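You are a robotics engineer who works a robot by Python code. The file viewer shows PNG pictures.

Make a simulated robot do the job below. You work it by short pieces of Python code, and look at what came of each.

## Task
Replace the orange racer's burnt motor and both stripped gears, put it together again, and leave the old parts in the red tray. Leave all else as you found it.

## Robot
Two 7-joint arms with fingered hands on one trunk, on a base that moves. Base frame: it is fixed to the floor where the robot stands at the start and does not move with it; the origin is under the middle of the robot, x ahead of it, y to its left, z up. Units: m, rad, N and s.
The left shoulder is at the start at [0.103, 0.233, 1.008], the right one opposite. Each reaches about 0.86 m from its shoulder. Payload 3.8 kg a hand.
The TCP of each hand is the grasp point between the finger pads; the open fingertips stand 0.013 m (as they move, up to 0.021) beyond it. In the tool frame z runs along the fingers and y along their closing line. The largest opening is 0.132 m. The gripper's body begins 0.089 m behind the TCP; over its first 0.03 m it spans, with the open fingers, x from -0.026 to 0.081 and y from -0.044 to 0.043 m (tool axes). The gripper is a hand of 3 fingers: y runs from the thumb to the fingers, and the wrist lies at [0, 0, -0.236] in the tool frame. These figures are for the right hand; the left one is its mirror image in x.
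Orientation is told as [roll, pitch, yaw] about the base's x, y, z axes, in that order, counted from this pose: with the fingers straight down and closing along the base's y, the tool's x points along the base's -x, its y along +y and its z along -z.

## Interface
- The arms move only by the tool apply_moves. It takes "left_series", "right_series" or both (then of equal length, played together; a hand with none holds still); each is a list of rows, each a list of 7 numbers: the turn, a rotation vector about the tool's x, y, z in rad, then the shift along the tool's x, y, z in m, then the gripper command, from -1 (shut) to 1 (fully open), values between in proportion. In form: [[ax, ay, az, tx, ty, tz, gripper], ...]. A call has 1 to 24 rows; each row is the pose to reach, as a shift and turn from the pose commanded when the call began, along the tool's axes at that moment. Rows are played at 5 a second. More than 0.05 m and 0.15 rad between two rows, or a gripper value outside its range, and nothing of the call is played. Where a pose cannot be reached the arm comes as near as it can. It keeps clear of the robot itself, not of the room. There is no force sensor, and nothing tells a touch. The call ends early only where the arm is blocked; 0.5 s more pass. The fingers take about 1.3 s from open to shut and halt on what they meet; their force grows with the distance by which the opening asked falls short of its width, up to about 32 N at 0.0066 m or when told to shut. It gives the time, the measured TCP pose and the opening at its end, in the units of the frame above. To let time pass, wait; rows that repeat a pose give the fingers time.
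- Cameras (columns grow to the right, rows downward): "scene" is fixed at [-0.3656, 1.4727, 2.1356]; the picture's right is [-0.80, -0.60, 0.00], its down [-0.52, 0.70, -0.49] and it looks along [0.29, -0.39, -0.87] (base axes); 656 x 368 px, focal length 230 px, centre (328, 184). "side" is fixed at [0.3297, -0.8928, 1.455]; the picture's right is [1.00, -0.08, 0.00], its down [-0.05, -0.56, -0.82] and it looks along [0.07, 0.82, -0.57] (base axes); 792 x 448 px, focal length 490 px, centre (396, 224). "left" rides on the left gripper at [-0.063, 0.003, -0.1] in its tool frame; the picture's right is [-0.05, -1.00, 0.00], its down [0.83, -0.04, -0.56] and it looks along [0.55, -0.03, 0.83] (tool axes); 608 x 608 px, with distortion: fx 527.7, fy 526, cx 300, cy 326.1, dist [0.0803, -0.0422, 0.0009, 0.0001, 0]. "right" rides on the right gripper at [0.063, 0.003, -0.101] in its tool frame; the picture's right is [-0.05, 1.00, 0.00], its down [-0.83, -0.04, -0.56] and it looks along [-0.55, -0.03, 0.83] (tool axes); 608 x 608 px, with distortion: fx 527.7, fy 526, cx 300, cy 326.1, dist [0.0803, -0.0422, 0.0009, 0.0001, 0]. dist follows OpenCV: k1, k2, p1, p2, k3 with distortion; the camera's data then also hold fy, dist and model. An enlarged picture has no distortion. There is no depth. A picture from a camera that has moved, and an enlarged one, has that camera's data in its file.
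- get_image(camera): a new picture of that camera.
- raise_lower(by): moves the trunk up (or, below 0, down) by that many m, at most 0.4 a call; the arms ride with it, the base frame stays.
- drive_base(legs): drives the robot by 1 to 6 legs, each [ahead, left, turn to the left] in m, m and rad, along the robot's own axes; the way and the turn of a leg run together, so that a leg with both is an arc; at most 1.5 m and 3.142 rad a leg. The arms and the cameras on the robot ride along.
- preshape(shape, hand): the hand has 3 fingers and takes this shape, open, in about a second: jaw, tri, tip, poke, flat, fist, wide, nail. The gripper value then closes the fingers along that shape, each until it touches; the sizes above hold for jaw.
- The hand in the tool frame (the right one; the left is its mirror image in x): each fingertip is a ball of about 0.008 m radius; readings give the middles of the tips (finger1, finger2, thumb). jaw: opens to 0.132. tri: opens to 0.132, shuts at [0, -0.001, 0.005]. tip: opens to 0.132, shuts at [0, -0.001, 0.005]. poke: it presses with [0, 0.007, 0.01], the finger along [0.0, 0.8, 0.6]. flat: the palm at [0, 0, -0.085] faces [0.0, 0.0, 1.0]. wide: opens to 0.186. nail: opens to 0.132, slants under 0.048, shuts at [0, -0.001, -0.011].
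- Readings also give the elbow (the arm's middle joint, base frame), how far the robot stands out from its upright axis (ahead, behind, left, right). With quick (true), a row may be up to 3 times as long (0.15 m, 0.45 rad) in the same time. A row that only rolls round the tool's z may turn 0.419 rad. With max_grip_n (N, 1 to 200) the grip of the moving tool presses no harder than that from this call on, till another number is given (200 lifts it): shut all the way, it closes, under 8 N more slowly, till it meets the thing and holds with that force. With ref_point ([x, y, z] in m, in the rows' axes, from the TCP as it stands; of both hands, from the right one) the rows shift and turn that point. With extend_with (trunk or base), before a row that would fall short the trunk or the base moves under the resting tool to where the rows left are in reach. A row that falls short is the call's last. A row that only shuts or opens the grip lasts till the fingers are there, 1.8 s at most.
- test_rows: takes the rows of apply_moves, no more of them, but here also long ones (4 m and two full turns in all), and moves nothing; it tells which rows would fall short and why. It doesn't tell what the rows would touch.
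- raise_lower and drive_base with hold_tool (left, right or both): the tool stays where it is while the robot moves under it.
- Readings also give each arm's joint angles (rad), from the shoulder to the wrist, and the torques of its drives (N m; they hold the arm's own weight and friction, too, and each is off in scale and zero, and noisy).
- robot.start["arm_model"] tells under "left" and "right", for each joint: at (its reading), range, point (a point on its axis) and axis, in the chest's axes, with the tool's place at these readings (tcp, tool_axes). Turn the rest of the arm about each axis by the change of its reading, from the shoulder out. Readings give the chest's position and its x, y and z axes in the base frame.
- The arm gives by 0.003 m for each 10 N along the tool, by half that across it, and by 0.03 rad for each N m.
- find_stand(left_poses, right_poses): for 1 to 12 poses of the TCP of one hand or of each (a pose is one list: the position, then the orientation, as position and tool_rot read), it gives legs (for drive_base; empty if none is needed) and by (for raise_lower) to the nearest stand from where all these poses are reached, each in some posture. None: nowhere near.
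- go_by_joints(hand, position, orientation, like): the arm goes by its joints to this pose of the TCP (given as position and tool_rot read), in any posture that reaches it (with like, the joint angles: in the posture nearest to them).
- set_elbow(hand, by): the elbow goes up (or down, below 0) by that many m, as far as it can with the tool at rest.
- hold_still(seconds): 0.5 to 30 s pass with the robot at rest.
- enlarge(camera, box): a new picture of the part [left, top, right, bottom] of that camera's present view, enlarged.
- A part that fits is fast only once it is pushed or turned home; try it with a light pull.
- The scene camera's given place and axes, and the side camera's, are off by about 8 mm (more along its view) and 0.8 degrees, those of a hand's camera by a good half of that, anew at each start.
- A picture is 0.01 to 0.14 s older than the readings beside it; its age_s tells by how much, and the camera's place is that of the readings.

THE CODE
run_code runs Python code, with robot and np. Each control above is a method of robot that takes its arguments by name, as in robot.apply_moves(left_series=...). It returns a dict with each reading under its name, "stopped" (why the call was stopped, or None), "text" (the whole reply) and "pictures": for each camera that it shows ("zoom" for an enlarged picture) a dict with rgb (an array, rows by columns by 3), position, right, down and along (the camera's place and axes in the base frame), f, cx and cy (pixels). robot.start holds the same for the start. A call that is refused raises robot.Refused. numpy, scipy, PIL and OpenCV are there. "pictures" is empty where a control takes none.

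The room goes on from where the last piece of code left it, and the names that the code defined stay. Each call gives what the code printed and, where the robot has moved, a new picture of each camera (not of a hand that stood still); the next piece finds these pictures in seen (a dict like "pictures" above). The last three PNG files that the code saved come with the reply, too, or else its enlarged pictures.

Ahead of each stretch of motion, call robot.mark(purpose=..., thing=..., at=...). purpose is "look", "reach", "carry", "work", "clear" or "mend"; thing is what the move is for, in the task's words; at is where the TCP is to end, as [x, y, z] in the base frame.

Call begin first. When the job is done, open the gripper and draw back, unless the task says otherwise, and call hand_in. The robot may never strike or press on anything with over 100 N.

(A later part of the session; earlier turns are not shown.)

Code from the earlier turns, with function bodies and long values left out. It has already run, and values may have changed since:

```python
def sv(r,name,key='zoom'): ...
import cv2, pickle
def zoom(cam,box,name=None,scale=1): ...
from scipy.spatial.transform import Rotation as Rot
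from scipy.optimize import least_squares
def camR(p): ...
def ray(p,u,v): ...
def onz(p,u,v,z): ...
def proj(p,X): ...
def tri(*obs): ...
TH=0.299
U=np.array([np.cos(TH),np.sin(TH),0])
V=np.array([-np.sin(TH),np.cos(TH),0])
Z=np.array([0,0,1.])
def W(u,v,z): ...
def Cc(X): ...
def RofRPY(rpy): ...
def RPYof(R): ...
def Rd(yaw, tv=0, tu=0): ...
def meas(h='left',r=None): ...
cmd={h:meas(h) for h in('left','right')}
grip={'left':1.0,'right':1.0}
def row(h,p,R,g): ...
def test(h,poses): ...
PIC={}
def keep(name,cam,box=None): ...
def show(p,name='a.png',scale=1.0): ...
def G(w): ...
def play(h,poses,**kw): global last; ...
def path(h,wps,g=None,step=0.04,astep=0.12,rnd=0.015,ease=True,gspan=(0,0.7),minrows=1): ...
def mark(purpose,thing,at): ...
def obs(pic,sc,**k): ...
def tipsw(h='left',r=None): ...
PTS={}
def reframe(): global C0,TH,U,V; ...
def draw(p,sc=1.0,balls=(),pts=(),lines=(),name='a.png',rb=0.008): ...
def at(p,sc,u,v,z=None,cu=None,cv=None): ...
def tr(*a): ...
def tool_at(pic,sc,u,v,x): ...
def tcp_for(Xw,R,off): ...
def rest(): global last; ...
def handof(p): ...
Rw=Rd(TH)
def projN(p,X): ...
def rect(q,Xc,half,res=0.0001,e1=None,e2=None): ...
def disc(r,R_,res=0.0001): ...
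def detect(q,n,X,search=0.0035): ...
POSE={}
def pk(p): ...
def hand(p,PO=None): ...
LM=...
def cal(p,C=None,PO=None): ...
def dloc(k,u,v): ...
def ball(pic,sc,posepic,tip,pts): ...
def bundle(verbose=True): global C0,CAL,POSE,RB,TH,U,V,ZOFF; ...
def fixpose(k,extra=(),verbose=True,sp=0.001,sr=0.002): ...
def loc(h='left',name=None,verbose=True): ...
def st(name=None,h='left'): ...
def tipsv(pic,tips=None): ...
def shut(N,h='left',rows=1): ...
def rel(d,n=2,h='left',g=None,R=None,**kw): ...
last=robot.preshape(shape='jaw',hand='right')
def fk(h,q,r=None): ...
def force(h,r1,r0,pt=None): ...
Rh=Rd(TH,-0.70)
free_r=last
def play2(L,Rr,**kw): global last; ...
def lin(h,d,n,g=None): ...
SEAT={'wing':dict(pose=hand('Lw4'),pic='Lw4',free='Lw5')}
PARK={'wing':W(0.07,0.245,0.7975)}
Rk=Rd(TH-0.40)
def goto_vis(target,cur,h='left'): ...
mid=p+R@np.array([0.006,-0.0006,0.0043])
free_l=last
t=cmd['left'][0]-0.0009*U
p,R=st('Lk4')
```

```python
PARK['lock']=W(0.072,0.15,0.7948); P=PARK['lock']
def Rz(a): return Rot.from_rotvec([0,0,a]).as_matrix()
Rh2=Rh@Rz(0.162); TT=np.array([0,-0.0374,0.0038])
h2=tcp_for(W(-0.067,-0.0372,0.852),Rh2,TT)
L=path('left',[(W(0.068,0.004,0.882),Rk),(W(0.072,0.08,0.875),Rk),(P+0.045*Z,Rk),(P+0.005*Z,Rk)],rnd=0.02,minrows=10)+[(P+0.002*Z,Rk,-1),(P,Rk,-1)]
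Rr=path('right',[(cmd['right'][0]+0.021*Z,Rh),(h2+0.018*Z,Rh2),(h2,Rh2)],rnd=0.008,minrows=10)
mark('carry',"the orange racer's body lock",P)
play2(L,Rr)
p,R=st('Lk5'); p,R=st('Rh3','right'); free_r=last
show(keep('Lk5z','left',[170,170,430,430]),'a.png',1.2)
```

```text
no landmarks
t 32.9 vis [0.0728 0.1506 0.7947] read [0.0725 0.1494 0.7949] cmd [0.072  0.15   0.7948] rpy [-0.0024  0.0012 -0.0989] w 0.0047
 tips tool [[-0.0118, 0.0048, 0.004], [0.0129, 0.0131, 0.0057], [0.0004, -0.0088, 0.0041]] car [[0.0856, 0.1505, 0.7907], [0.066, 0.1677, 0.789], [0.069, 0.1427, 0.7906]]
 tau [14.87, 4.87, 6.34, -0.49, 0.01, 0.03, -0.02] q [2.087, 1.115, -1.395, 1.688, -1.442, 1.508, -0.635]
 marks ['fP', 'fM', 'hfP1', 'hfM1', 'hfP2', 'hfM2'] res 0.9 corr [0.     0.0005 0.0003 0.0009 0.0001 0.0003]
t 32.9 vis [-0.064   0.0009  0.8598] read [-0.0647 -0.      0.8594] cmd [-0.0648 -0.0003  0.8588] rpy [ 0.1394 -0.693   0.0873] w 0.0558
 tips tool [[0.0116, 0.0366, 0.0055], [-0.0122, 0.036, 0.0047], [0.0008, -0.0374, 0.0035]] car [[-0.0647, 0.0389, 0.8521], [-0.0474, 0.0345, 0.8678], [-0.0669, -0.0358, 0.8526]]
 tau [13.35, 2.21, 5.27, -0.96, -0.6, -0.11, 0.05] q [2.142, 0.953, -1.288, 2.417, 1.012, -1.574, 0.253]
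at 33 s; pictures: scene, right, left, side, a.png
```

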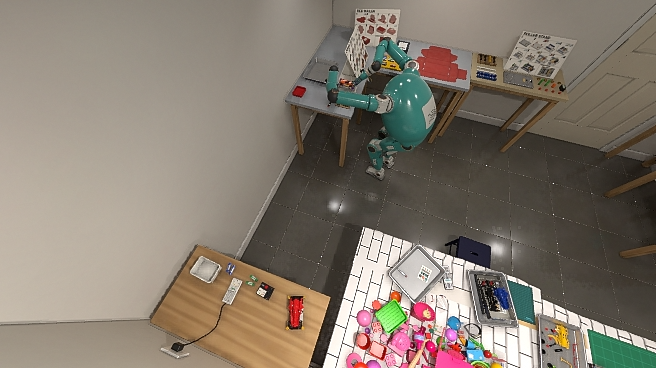

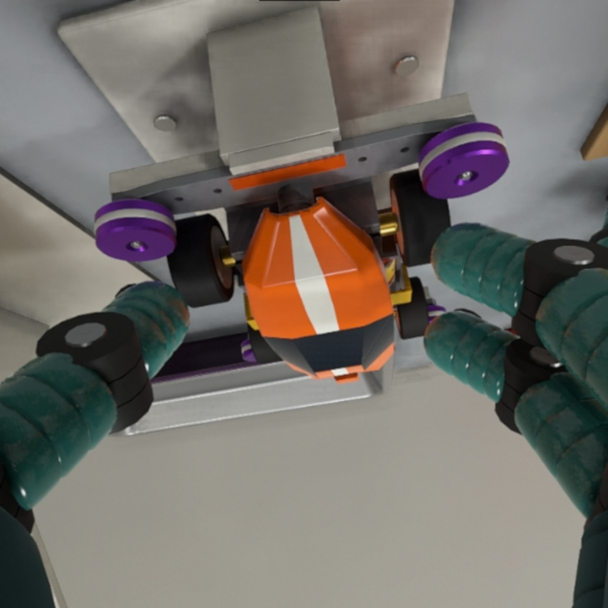

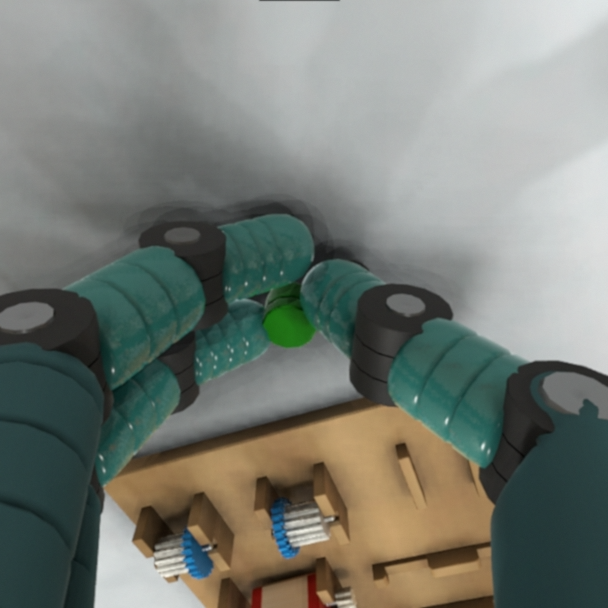

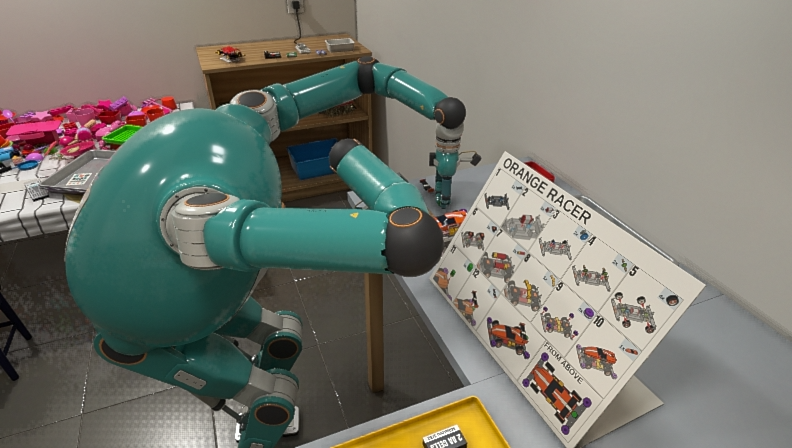

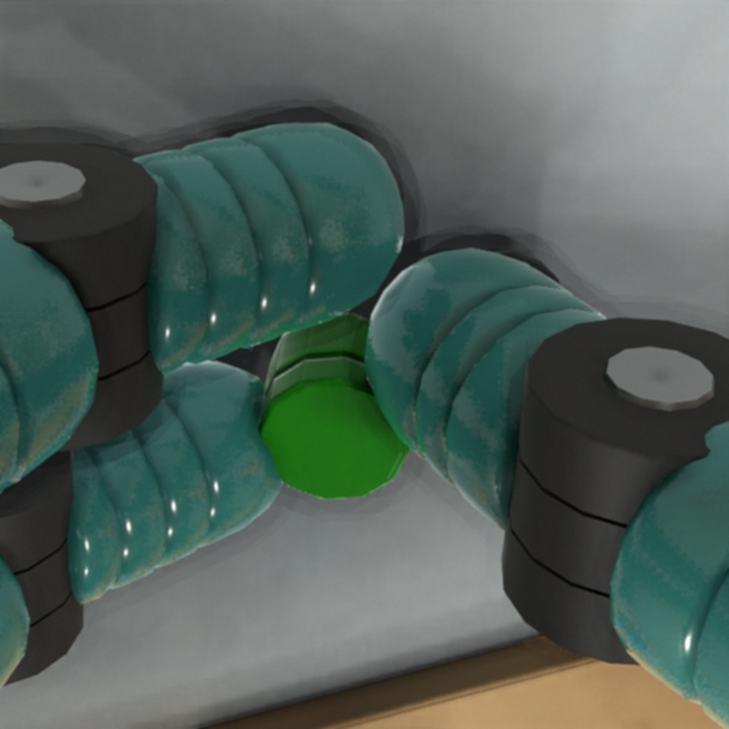

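```python
keep('Lk5r','left',[90,390,470,608])
mark('clear',"the orange racer's body lock",P+0.03*Z)
L=[(P-0.0005*Z,Rk,G(0.008)),(P-0.0005*Z,Rk,G(0.012)),(P,Rk,G(0.016)),(P+0.001*Z,Rk,G(0.020)),(P+0.004*Z,Rk,G(0.022)),(P+0.014*Z,Rk,G(0.024)),(P+0.03*Z,Rk,G(0.026))]
Rr=lin('right',[0,-0.0012,-0.0135],6)
play2(L,Rr)
p,R=st('Lk6'); p,R=st('Rh4','right'); print('FR',force('right',last,free_r))
keep('Lk6z','left',[200,150,400,350]);
```

```text
no landmarks
t 34.8 vis [0.0715 0.1518 0.8254] read [0.0726 0.1506 0.8246] cmd [0.072  0.15   0.8248] rpy [-0.0032 -0.     -0.0973] w 0.0258
 tips tool [[-0.0126, 0.0219, 0.004], [0.0123, 0.0217, 0.0055], [-0.0005, -0.0216, 0.0048]] car [[0.0916, 0.1671, 0.8213], [0.0686, 0.1765, 0.8198], [0.0636, 0.1316, 0.8207]]
 tau [15.73, 3.85, 6.12, -1.23, -0.04, 0.03, -0.04] q [2.129, 1.129, -1.367, 1.677, -1.405, 1.566, -0.646]
 marks ['fP', 'hfP1', 'hfM1', 'hfP2'] res 1.3 corr [ 0.0004 -0.0005  0.0011 -0.0003 -0.0004  0.0002]
t 34.8 vis [-0.064   0.0003  0.8506] read [-0.0644 -0.0006  0.8509] cmd [-0.0648 -0.0015  0.8453] rpy [ 0.1426 -0.7009  0.0836] w 0.0561
 tips tool [[0.0116, 0.0366, 0.0055], [-0.0122, 0.036, 0.0047], [0.0008, -0.0374, 0.0035]] car [[-0.0645, 0.0383, 0.8429], [-0.0474, 0.0338, 0.8588], [-0.0669, -0.0365, 0.8434]]
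 tau [10.02, 0.76, 2.39, -0.2, 0.79, 0.18, 0.0] q [2.117, 0.949, -1.306, 2.424, 0.97, -1.573, 0.264]
FR [-1.1  0.7 -7.9]
at 35 s; pictures: scene, right, left, side, 136_zoom.png, 140_zoom.png
```

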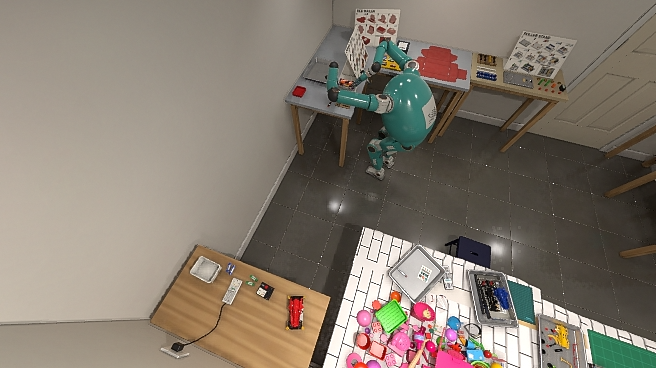

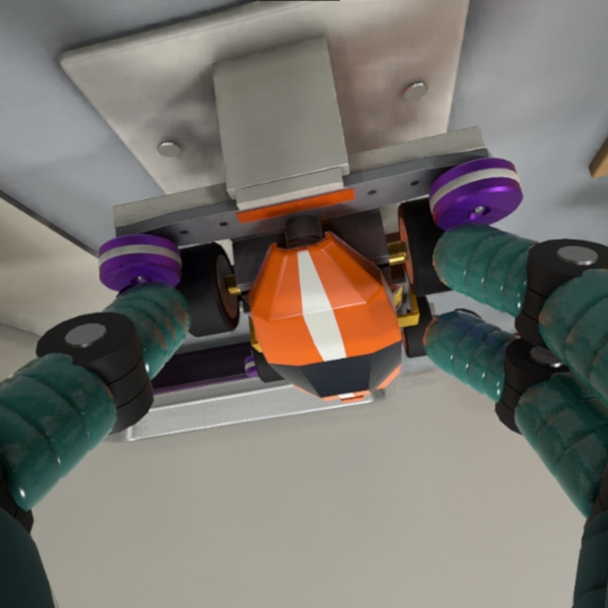

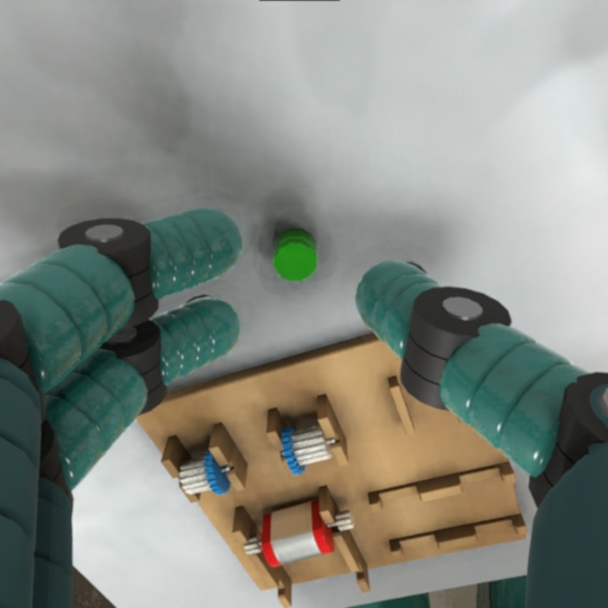

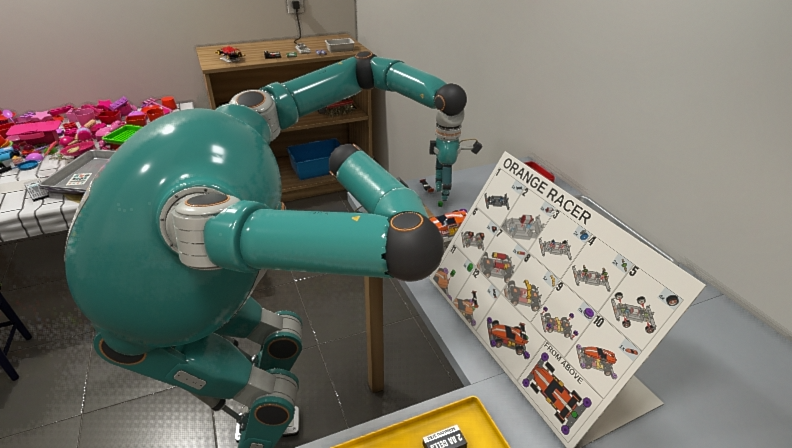

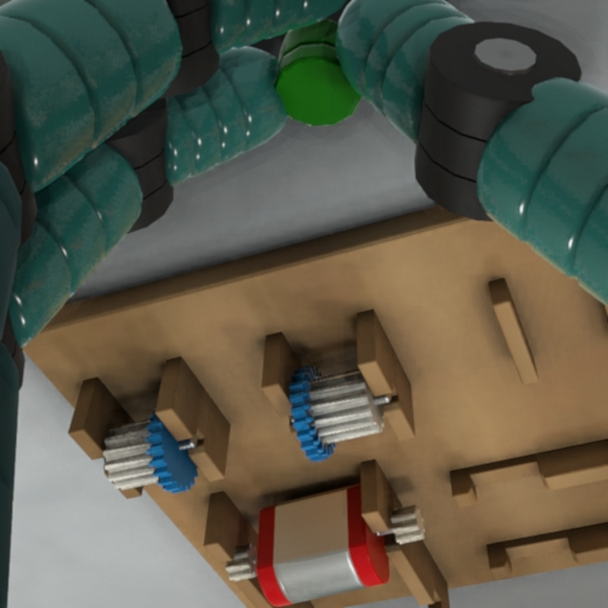

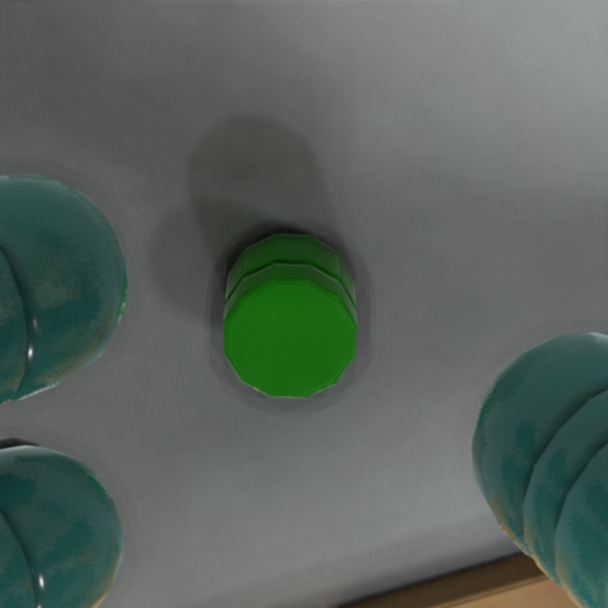

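```python
a,e=tr(('Lw5a',1.6,238,730),('Rw5a',1.5,500,306)); print('side top edge rear',a,e)
print('side top edge front',tr(('L1_front',1.5,272,510),('Rw5a',1.5,440,127)))
print('label',[at('Rw5a',1.5,u,v,cv=0.0217) for u,v in[(470,100),(468,170),(510,300),(510,245)]])
print('clip top',tr(('Lw5a',1.6,177,718),('Rw5a',1.5,600,116)),tr(('Lw5a',1.6,181,818),('Rw5a',1.5,590,58)))
print('wheel top',at('Rw5a',1.5,660,323,cu=0.041),at('Rw5a',1.5,660,33,cu=0.038))
show(keep('Rh4z','right',[200,190,440,430]),'a.png',1.4)
```

```text
side top edge rear [0.014  0.0207 0.8496] [0.0003, 0.0003]
side top edge front (array([-0.02  ,  0.0207,  0.8486]), [0.0001, 0.0001])
label [array([-0.0145,  0.0217,  0.8447]), array([-0.0152,  0.0217,  0.8496]), array([0.0086, 0.0217, 0.8508]), array([0.0085, 0.0217, 0.8467])]
clip top (array([0.0068, 0.0285, 0.8376]), [0.0001, 0.0001]) (array([-0.0053,  0.0286,  0.8382]), [0.0, 0.0])
wheel top [0.041  0.0312 0.8434] [0.038  0.0317 0.8176]
at 35 s; pictures: a.png
```

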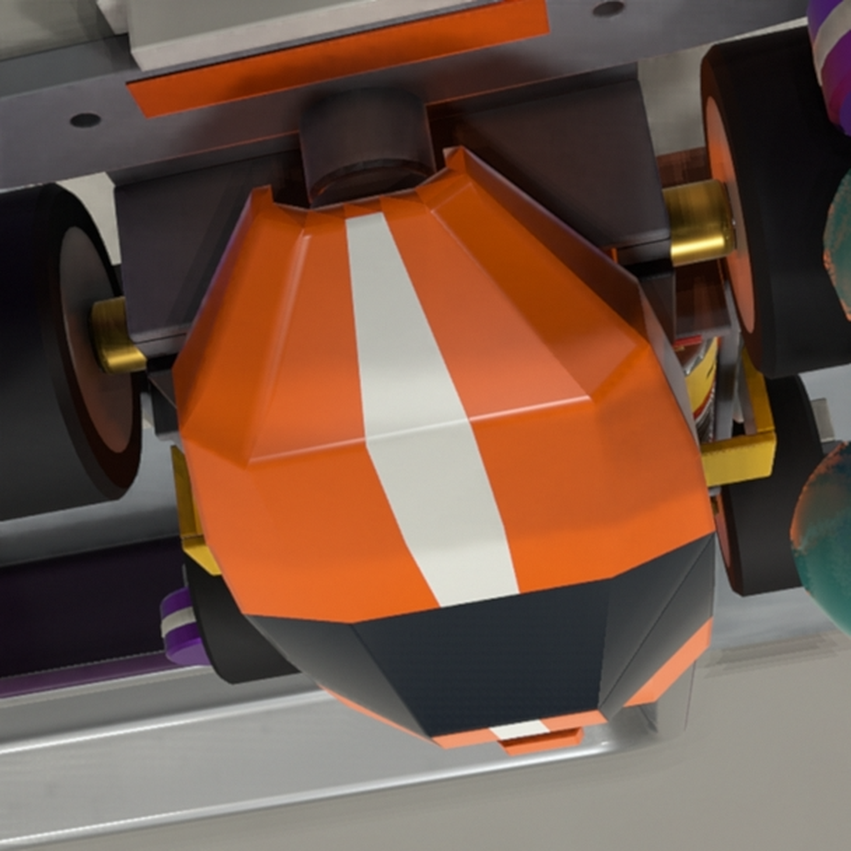

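```python
gb=W(-0.002,0.0005,0.8508); OFF=np.array(0.0003*U+0.0009*V+0.0001*Z)
mark('reach',"the orange racer's body",gb)
play('left',path('left',[(W(0.06,0.13,0.87),None),(W(0.004,0.02,0.893),Rw),(gb-OFF+0.022*Z,Rw),(gb-OFF,Rw)],g=G(0.055),gspan=(0,0.5),rnd=0.015,step=0.035))
p,R=st('Lb1'); free_l=last
loc('right','Rb1'); show(PIC['Rb1'],'a.png')
```

```text
no landmarks
t 37.0 vis [-0.0048  0.0005  0.8499] read [-0.0047 -0.0008  0.8503] cmd [-0.0023 -0.0004  0.8507] rpy [ 0.0004 -0.0034  0.2993] w 0.0538
 tips tool [[-0.0128, 0.0351, 0.005], [0.012, 0.0354, 0.0063], [0.0, -0.0361, 0.0045]] car [[0.008, 0.0356, 0.8449], [-0.0168, 0.0359, 0.8436], [-0.0048, -0.0356, 0.8454]]
 tau [16.48, 5.12, 5.9, -0.94, -0.08, 0.01, -0.03] q [2.293, 0.731, -1.401, 1.525, -1.351, 1.574, 0.023]
 marks ['fP', 'hfP1', 'hfM1'] res 0.7 corr [-0.0003  0.      0.0011  0.0006  0.001   0.0004]
at 37 s; pictures: scene, left, side, a.png
```

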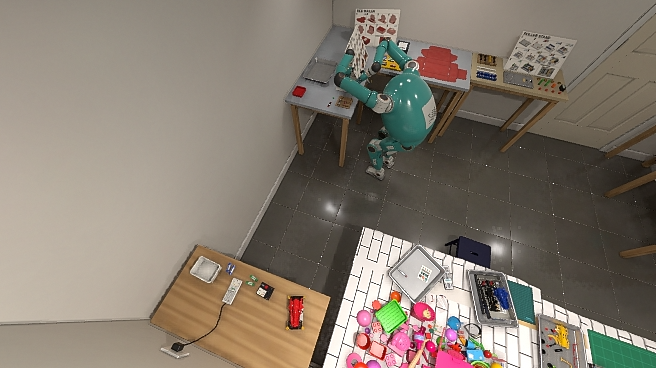

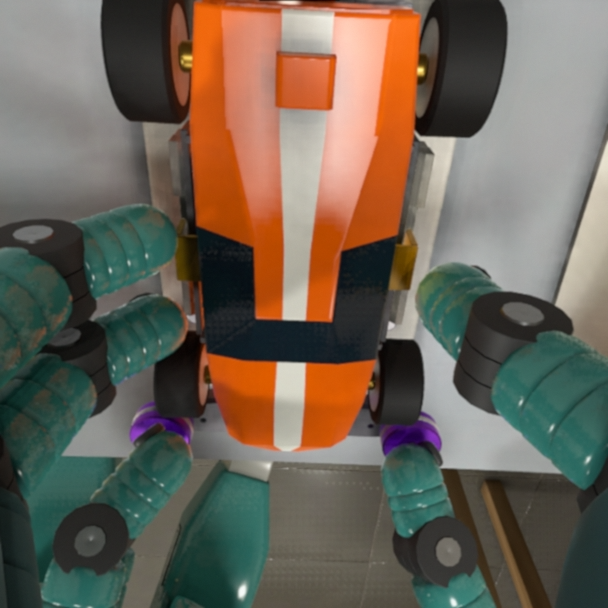

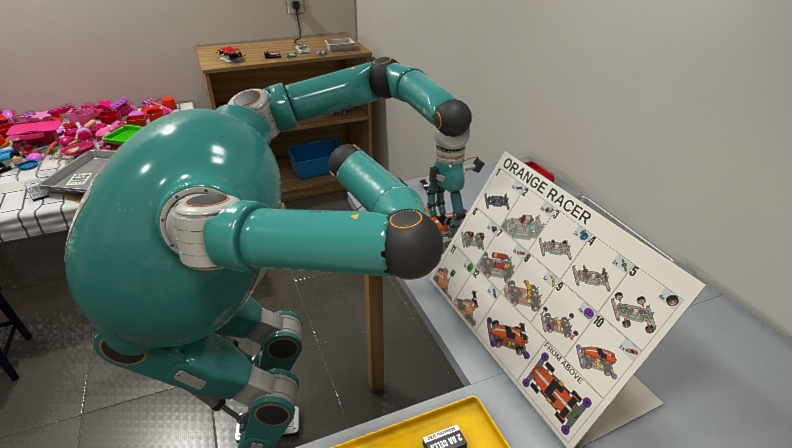

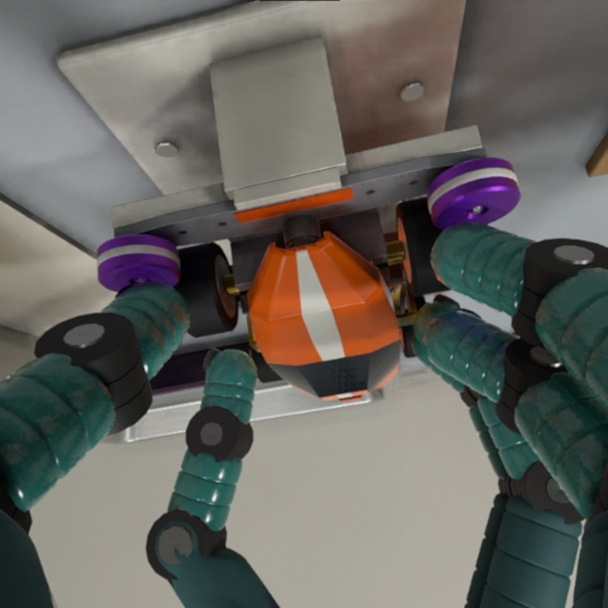

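```python
FL={}   # name -> (car coords, [reference pictures], half size)
def match(q,c,refs,half,search,thr=0.75):
    X=W(*c); uv=projN(q,X); H,Wd=q['rgb'].shape[:2]
    if not(12<uv[0]<Wd-12 and 12<uv[1]<H-12) or (X-q['position'])@q['along']<0.03: return None
    d=X-q['position']; d/=np.linalg.norm(d); best=None
    for k in refs:
        r=cal(k); e=X-r['position']; a=e@d/np.linalg.norm(e)
        if best is None or a>best[0]: best=(a,r)
    if best[0]<0.88: return None
    T,_=rect(best[1],X,half); im,Xs=rect(q,X,half+search)
    g=lambda a: cv2.GaussianBlur(np.log(a.astype(np.float32)+15),(0,0),1.5)
    m=cv2.matchTemplate(g(im),g(T),cv2.TM_CCOEFF_NORMED); j,i=np.unravel_index(m.argmax(),m.shape); k=T.shape[0]//2
    if m[j,i]<thr or min(i,j)==0 or max(i,j)==m.shape[0]-1: return None
    return projN(q,Xs[j+k,i+k])
def fixpose(k,extra=(),verbose=True,sp=0.001,sr=0.002):
    p=PIC[k]; key=pk(p); POSE.pop(key,None); O=[]
    for it in range(2):
        q=cal(k); O=[]; se=0.004 if it==0 else 0.0008
        for n,c in LM.items():
            uv=detect(q,n,W(*c),search=max(se,0.001))
            if uv is not None: O.append((n,W(*c),dloc(k,*uv)))
        for n,(c,refs,half) in FL.items():
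            uv=match(q,c,[r for r in refs if r!=k] or refs,half,se,0.85)
            if uv is not None: O.append((n,W(*c),dloc(k,*uv)))
        for n,X,kk,u,v in extra: O.append((n,X,dloc(kk,u,v)))
        if not O: 
            if verbose: print(' no landmarks')
            return 0
        def f(x):
            q=cal(k,None,{key:x}); R=camR(q); r=[]
            for n,X,d in O:
                c=R.T@(X-q['position']); r+=list((c[:2]-d[:2]/d[2]*c[2])/0.00015)
            return np.r_[r,x[:3]/sr,x[3:]/sp]
        x=least_squares(f,POSE.get(key,np.zeros(6)),x_scale=0.001,loss='soft_l1',f_scale=2.0).x
        x=least_squares(f,x,x_scale=0.001,loss='cauchy',f_scale=2.5).x; POSE[key]=x
    if verbose: print(' marks',[o[0] for o in O],'res',np.sort(np.abs(f(x)[:-6]))[-3:].round(1),'corr',x)
    return len(O)
BODYF=['ckP','ckM','ck2P','ck2M','stP','stM']
for n in BODYF: FL[n]=(Cc(PTS[n]),['L1_front','L3','Lw5'],0.0022)
p,R=st('Lb1')
```

```text
marks ['hfP2', 'ckP', 'ckM', 'ck2P', 'ck2M', 'stP', 'stM'] res [0.8 0.8 1.2] corr [ 0.0002 -0.001   0.0007  0.0005 -0.0011 -0.0017]
t 37.0 vis [-0.0029  0.0002  0.8507] read [-0.0047 -0.0008  0.8503] cmd [-0.0023 -0.0004  0.8507] rpy [ 0.0009 -0.0036  0.2982] w 0.0538
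 tips tool [[-0.0128, 0.0351, 0.005], [0.012, 0.0354, 0.0063], [0.0, -0.0361, 0.0045]] car [[0.01, 0.0353, 0.8458], [-0.0148, 0.0356, 0.8444], [-0.003, -0.0359, 0.8461]]
 tau [16.48, 5.12, 5.9, -0.94, -0.08, 0.01, -0.03] q [2.293, 0.731, -1.401, 1.525, -1.351, 1.574, 0.023]
at 37 s; pictures: none, as the robot has not moved
```

```python
shut(20)
p,R=st('Lb2'); SEAT['body']=dict(pose=(p,R),pic='Lb2'); keep('Lb2z','left',[150,150,450,450]); show(PIC['Lb2'],'a.png')
mark('work',"the orange racer's body",gb+0.007*Z)
play2(lin('left',[0,0,0.007],4),lin('right',[0,0,-0.003],1))
p,R=st('Lb3'); print('FL',force('left',last,free_l),'FR',force('right',last,free_r))
```

```text
marks ['ckP', 'ckM', 'ck2P', 'ck2M', 'stP', 'stM'] res [0.6 0.9 1.1] corr [-0.0006 -0.0001  0.0003  0.0008 -0.0003 -0.0007]
t 38.6 vis [-0.0027  0.001   0.8509] read [-0.0038  0.0003  0.8512] cmd [-0.0023 -0.0004  0.8507] rpy [ 0.0021 -0.0038  0.2987] w 0.0382
 tips tool [[-0.0125, 0.0291, 0.005], [0.0119, 0.0259, 0.0053], [-0.0003, -0.0264, 0.0043]] car [[0.0099, 0.0301, 0.846], [-0.0145, 0.0269, 0.8456], [-0.0024, -0.0254, 0.8465]]
 tau [17.53, 3.87, 6.92, -1.49, -0.05, -0.46, -0.03] q [2.295, 0.73, -1.401, 1.525, -1.349, 1.578, 0.023]
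 marks ['ckM', 'ck2M', 'stP', 'stM'] res [1.  1.2 1.9] corr [ 0.0006  0.0002 -0.0004  0.     -0.0031  0.0012]
t 40.5 vis [-0.0003  0.0006  0.8542] read [-0.0018  0.0006  0.8574] cmd [-0.0023 -0.0004  0.8577] rpy [-0.001  -0.0056  0.2993] w 0.0371
 tips tool [[-0.0122, 0.0272, 0.0046], [0.0115, 0.0271, 0.0061], [0.0004, -0.0253, 0.0024]] car [[0.0119, 0.0278, 0.8496], [-0.0117, 0.0277, 0.848], [-0.0007, -0.0247, 0.8518]]
 tau [16.27, 5.06, 6.1, -1.06, -0.08, 0.05, 0.01] q [2.302, 0.733, -1.395, 1.517, -1.342, 1.587, 0.017]
FL [0.  0.1 0.2] FR [  0.4   2.5 -13.5]
at 41 s; pictures: scene, left, side, a.png
```

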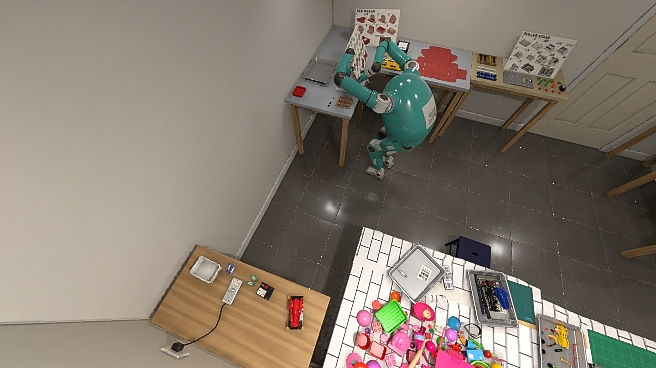

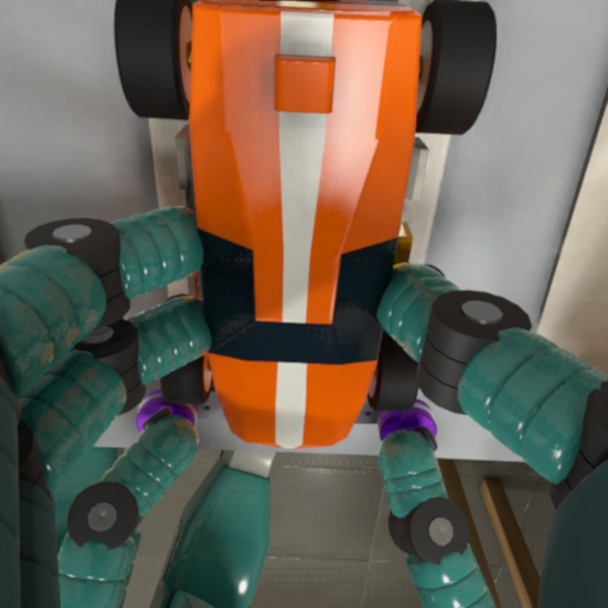

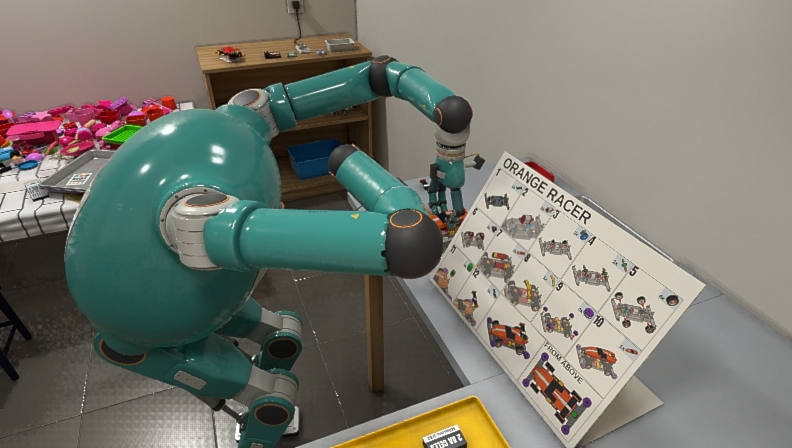

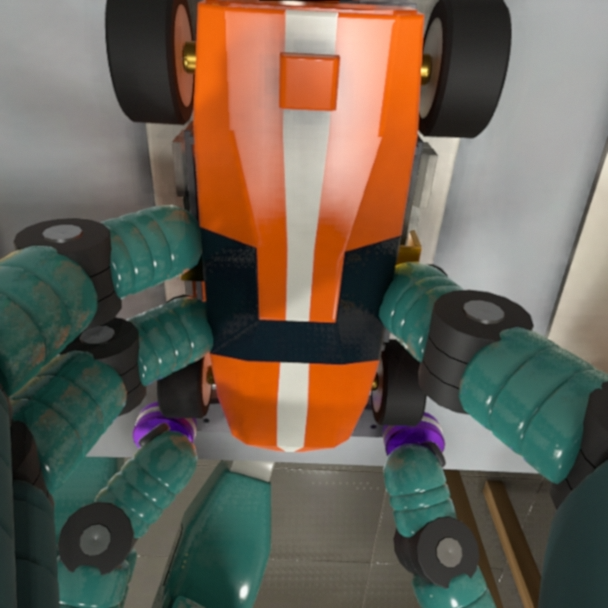

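```python
BODYFL={n:FL.pop(n) for n in BODYF}
POSE.pop(pk(PIC['Lb3']),None)
loc('right','Rb3'); show(keep('Rb3z','right',[190,190,450,450]),'a.png',1.3)
mark('carry',"the orange racer's body",W(0.17,0.15,0.80))
rel([0,0,0.022],4)
p,R=st('Lb4')
loc('right','Rb4'); show(keep('Rb4z','right',[170,220,480,530]),'b.png',1.5)
```

```text
marks ['fP', 'hfP1', 'hfM1', 'hfP2'] res [0.8 0.8 1.4] corr [-0.0001 -0.0006  0.0007 -0.0007  0.0008 -0.0003]
 no landmarks
t 41.9 vis [-0.0035  0.0007  0.8798] read [-0.0022  0.0016  0.8793] cmd [-0.0023 -0.0004  0.8797] rpy [-0.0017 -0.0052  0.2988] w 0.0371
 tips tool [[-0.0122, 0.0272, 0.0046], [0.0115, 0.0271, 0.0061], [0.0004, -0.0253, 0.0024]] car [[0.0088, 0.0278, 0.8752], [-0.0149, 0.0278, 0.8736], [-0.0039, -0.0246, 0.8774]]
 tau [16.51, 4.8, 5.82, -1.73, -0.03, 0.03, -0.07] q [2.334, 0.735, -1.375, 1.496, -1.318, 1.623, 0.007]
 marks ['fP', 'hfP1', 'hfM1', 'hfP2'] res [0.7 0.8 1.4] corr [-0.0002 -0.0006  0.0007 -0.0008  0.0008 -0.0005]
at 42 s; pictures: scene, left, side, a.png, b.png
```

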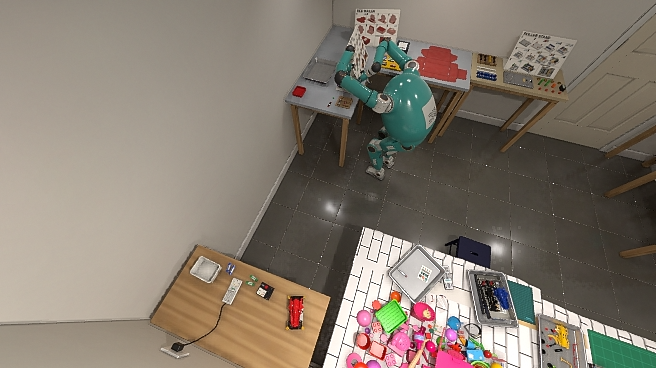

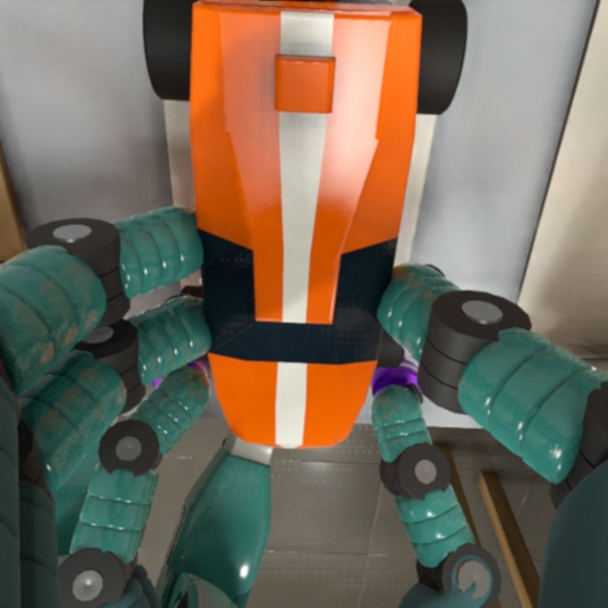

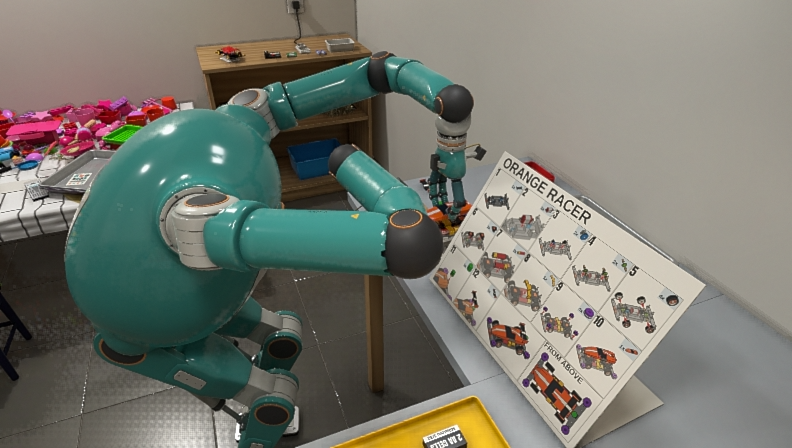

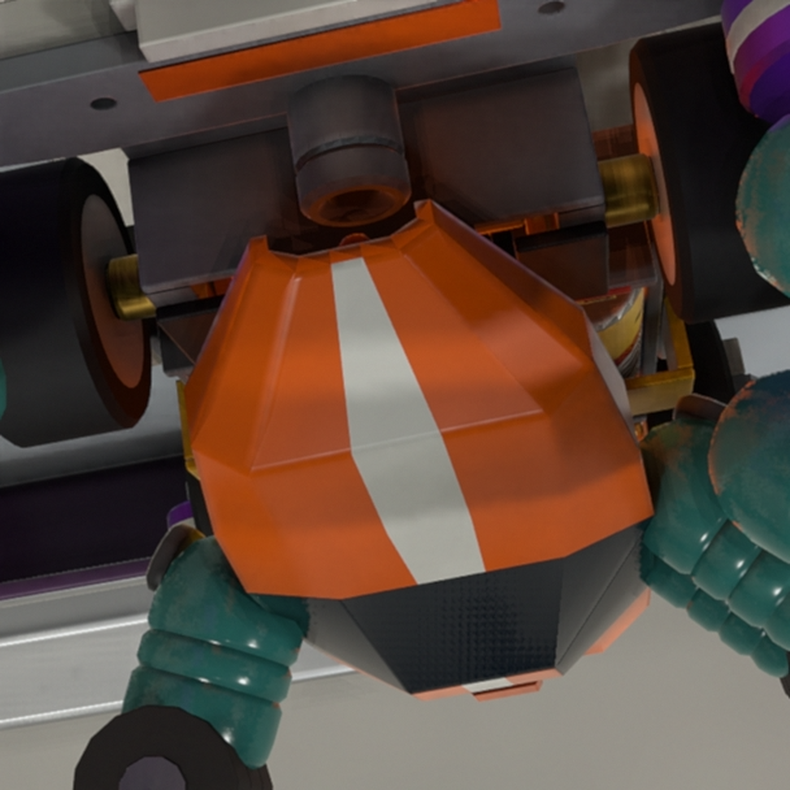

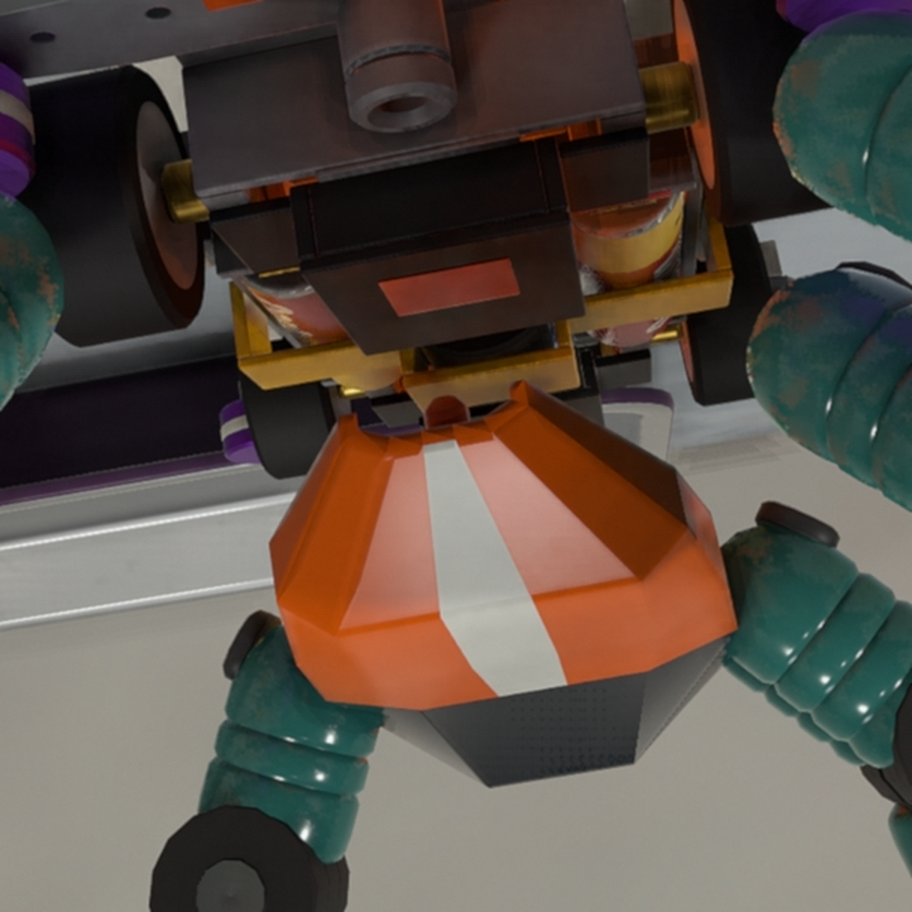

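```python
s=tr(('Rb4z',1.5,402,105),('Rb3z',1.3,355,203)); print(s)
for cu in(-0.060,-0.062,-0.064):
    print(cu,'socket top',at('Rb4z',1.5,402,105,cu=cu),'base front',at('Rb3z',1.3,343,76,z=0.8235),'pin tip',at('Rb4z',1.5,447,399,cu=cu),'nose corners',at('Rb4z',1.5,346,414,cu=cu-0.005),at('Rb4z',1.5,522,382,cu=cu-0.005))
print('socket sides',at('Rb3z',1.3,289,110,z=0.8235),at('Rb3z',1.3,397,98,z=0.8235))
print('tail bottom',at('Lw5a',1.6,275,270,cu=0.0535),at('Lw5a',1.6,702,291,cu=0.0535),at('L2k',1.6,140,590,cu=0.0535))
print('nail',at('Rb4z',1.5,770,503,cu=-0.019),at('Rb4z',1.5,262,612,cu=-0.007))
print('side bottom',at('Rb4z',1.5,272,540,cv=-0.018),at('Rb4z',1.5,680,476,cv=0.018))
```

```text
(array([-0.18  ,  0.0113,  0.8844]), [0.0, 0.0])
-0.06 socket top [-0.06   -0.      0.8327] base front [-0.0632  0.0009  0.8235] pin tip [-0.06   -0.0001  0.8579] nose corners [-0.065  -0.0074  0.8588] [-0.065   0.0061  0.8587]
-0.062 socket top [-0.062   0.0002  0.8336] base front [-0.0632  0.0009  0.8235] pin tip [-0.062   0.0001  0.8584] nose corners [-0.067  -0.0071  0.8593] [-0.067   0.0062  0.8592]
-0.064 socket top [-0.064   0.0004  0.8344] base front [-0.0632  0.0009  0.8235] pin tip [-0.064   0.0003  0.8588] nose corners [-0.069  -0.0068  0.8597] [-0.069   0.0063  0.8596]
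socket sides [-0.0593 -0.0043  0.8235] [-0.0575  0.0046  0.8235]
tail bottom [0.0535 0.018  0.8387] [ 0.0535 -0.0178  0.8388] [0.0535 0.0179 0.8386]
nail [-0.019   0.0265  0.8651] [-0.007  -0.0294  0.8665]
side bottom [-0.0484 -0.018   0.8649] [-0.0248  0.018   0.8618]
at 42 s; pictures: none, as the robot has not moved
```

```python
Rb=Rd(TH,0.075); PARK['body']=W(0.17,0.125,0.7986); P=PARK['body']
keep('Lb4z','left',[150,150,450,450])
mark('carry',"the orange racer's body",P)
ps_=path('left',[(W(0.02,0.002,0.89),Rw),(W(0.10,0.08,0.885),Rw),(P+0.05*Z,Rb),(P+0.005*Z,Rb)],rnd=0.025,step=0.035)+[(P+0.002*Z,Rb,-1),(P,Rb,-1)]
play('left',ps_)
p,R=st('Lb5')
loc('right','Rb5'); show(keep('Rb5z','right',[190,190,450,450]),'b.png',1.5)
```

```text
no landmarks
t 44.8 vis [0.1691 0.1257 0.7974] read [0.1703 0.125  0.7986] cmd [0.17   0.125  0.7986] rpy [-0.0017  0.0689  0.2982] w 0.0371
 tips tool [[-0.0122, 0.0272, 0.0046], [0.0115, 0.0271, 0.0061], [0.0004, -0.0253, 0.0024]] car [[0.1811, 0.1528, 0.7919], [0.1573, 0.1528, 0.792], [0.1685, 0.1004, 0.7951]]
 tau [18.8, 6.25, 4.97, -0.73, -0.09, 0.01, 0.01] q [2.114, 0.846, -1.417, 1.014, -1.389, 1.592, -0.642]
 marks ['fP', 'hfP1', 'hfM1', 'hfP2'] res [0.7 0.7 0.9] corr [-0.0002 -0.0006  0.0007 -0.0007  0.0008 -0.0004]
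at 45 s; pictures: scene, left, side, b.png
```

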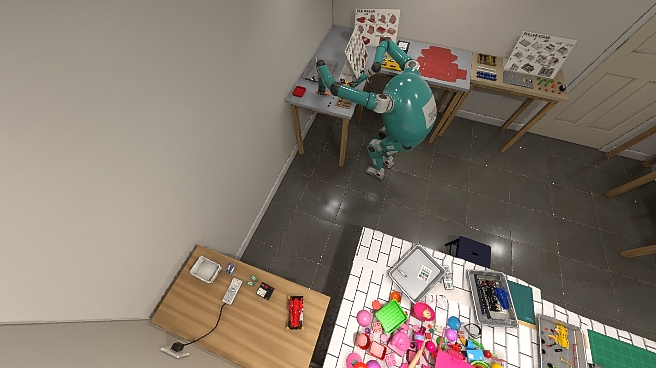

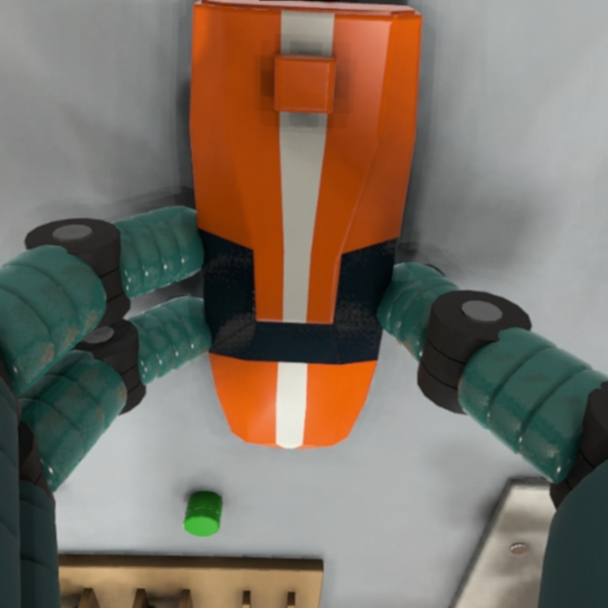

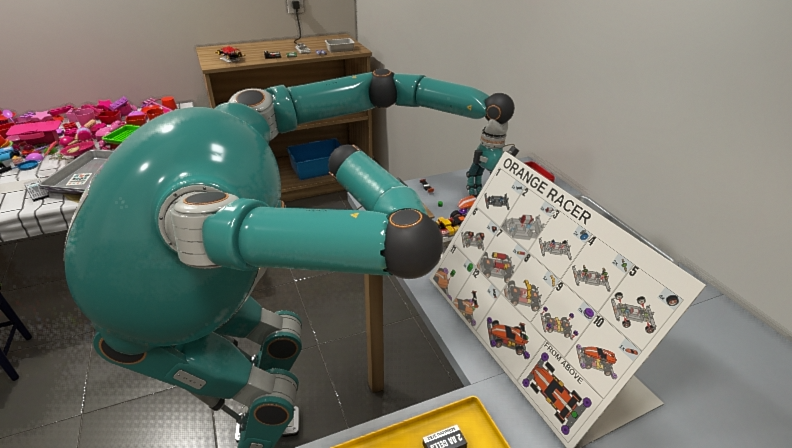

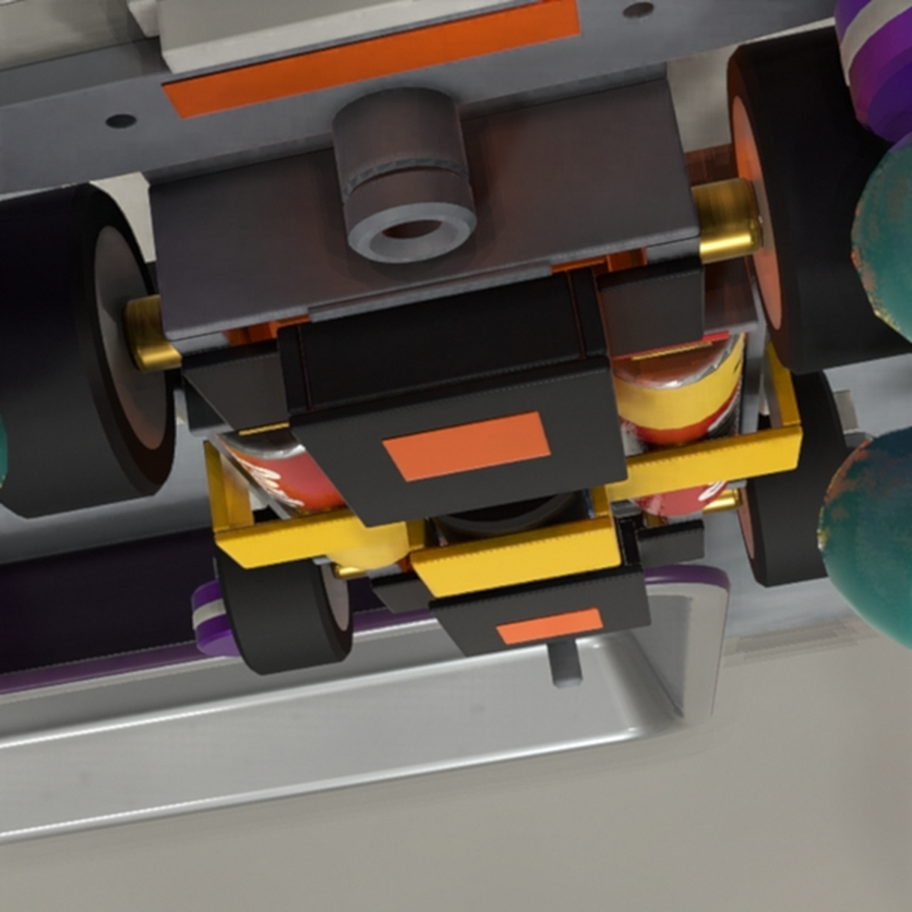

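```python
print('cover front top',at('Rb5z',1.5,290,420,cu=-0.048),at('Rb5z',1.5,608,357,cu=-0.048),'rear',at('Rb5z',1.5,365,526,z=0.8445),at('Rb5z',1.5,626,480,z=0.8445))
mark('clear',"the orange racer's body",P+0.04*Z)
play('left',[(P,Rb,G(0.040)),(P,Rb,G(0.045)),(P,Rb,G(0.052)),(P+0.003*Z,Rb,G(0.058)),(P+0.014*Z,Rb,G(0.060)),(P+0.035*Z,Rb,G(0.062))])
p,R=st('Lb6'); show(PIC['Lb6'],'a.png')
Rh3=Rd(TH+0.3); Rh3=Rot.from_rotvec(Rh3[:,1]*-0.70).as_matrix()@Rh3
h3=tcp_for(W(-0.038,0.004,0.864),Rh3,TT)
gc=W(0,0.0005,0.8385)
L=path('left',[(W(0.14,0.105,0.885),Rw),(W(0.015,0.005,0.895),Rw),(gc+0.04*Z-OFF,Rw)],g=G(0.068),rnd=0.02,minrows=10)
Rr=path('right',[(cmd['right'][0]+0.028*Z,Rh2),(h3+0.006*Z,Rh3),(h3,Rh3)],rnd=0.008,minrows=8)
mark('reach',"the orange racer's battery clip",gc)
play2(L,Rr)
p,R=st('Lc1'); p,R=st('Rc1','right'); free_r=last
```

```text
cover front top [-0.048  -0.0124  0.8408] [-0.048   0.0119  0.8406] rear [-0.0269 -0.0109  0.8445] [-0.0264  0.0116  0.8445]
 marks ['rP', 'hrP2'] res [0.3 0.3 0.4] corr [-0.0007 -0.0006  0.0006 -0.0008  0.001   0.0001]
t 47.1 vis [0.1696 0.1255 0.833 ] read [0.1702 0.1251 0.8326] cmd [0.17   0.125  0.8336] rpy [0.0001 0.0689 0.2982] w 0.0614
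 tips tool [[-0.0122, 0.0387, 0.0056], [0.0116, 0.0381, 0.0048], [0.0, -0.0398, 0.0035]] car [[0.1814, 0.1642, 0.8266], [0.1578, 0.1637, 0.829], [0.1693, 0.0857, 0.8295]]
 tau [18.67, 4.42, 5.08, -0.73, 0.1, 0.06, -0.07] q [2.164, 0.852, -1.403, 0.995, -1.375, 1.653, -0.648]
 marks ['fP', 'fM', 'hfP1', 'hfM1', 'hfP2', 'hfM2'] res [0.6 0.6 0.9] corr [-0.0006 -0.0005  0.0002 -0.0006  0.0004 -0.0008]
t 49.5 vis [ 0.0003 -0.0005  0.8784] read [-0.0013 -0.0006  0.8787] cmd [-0.0003 -0.0004  0.8784] rpy [0.0024 0.0003 0.2988] w 0.0674
 tips tool [[-0.0118, 0.042, 0.0057], [0.0116, 0.0427, 0.0048], [0.0003, -0.0429, 0.0034]] car [[0.0121, 0.0415, 0.8728], [-0.0112, 0.0422, 0.8737], [-0.0001, -0.0434, 0.8749]]
 tau [16.05, 5.02, 6.46, -1.39, -0.07, -0.05, 0.01] q [2.325, 0.726, -1.377, 1.48, -1.319, 1.623, -0.003]
 marks ['fP', 'hfP1', 'hfM1', 'hfP2'] res [0.1 0.2 0.5] corr [-0.0001 -0.0004 -0.0001 -0.0004  0.0008 -0.0019]
t 49.5 vis [-0.0519  0.0404  0.8682] read [-0.0513  0.0403  0.8691] cmd [-0.0514  0.039   0.8669] rpy [ 0.0029 -0.7046  0.5965] w 0.0555
 tips tool [[0.0116, 0.0366, 0.0055], [-0.0122, 0.036, 0.0047], [-0.0001, -0.037, 0.0036]] car [[-0.0677, 0.0739, 0.8566], [-0.0506, 0.0784, 0.8727], [-0.0387, 0.0057, 0.8655]]
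 tau [13.37, 2.32, 5.4, -1.09, -0.57, 0.08, 0.06] q [2.154, 0.974, -1.293, 2.353, 1.045, -1.328, -0.204]
at 49 s; pictures: scene, right, left, side, a.png
```

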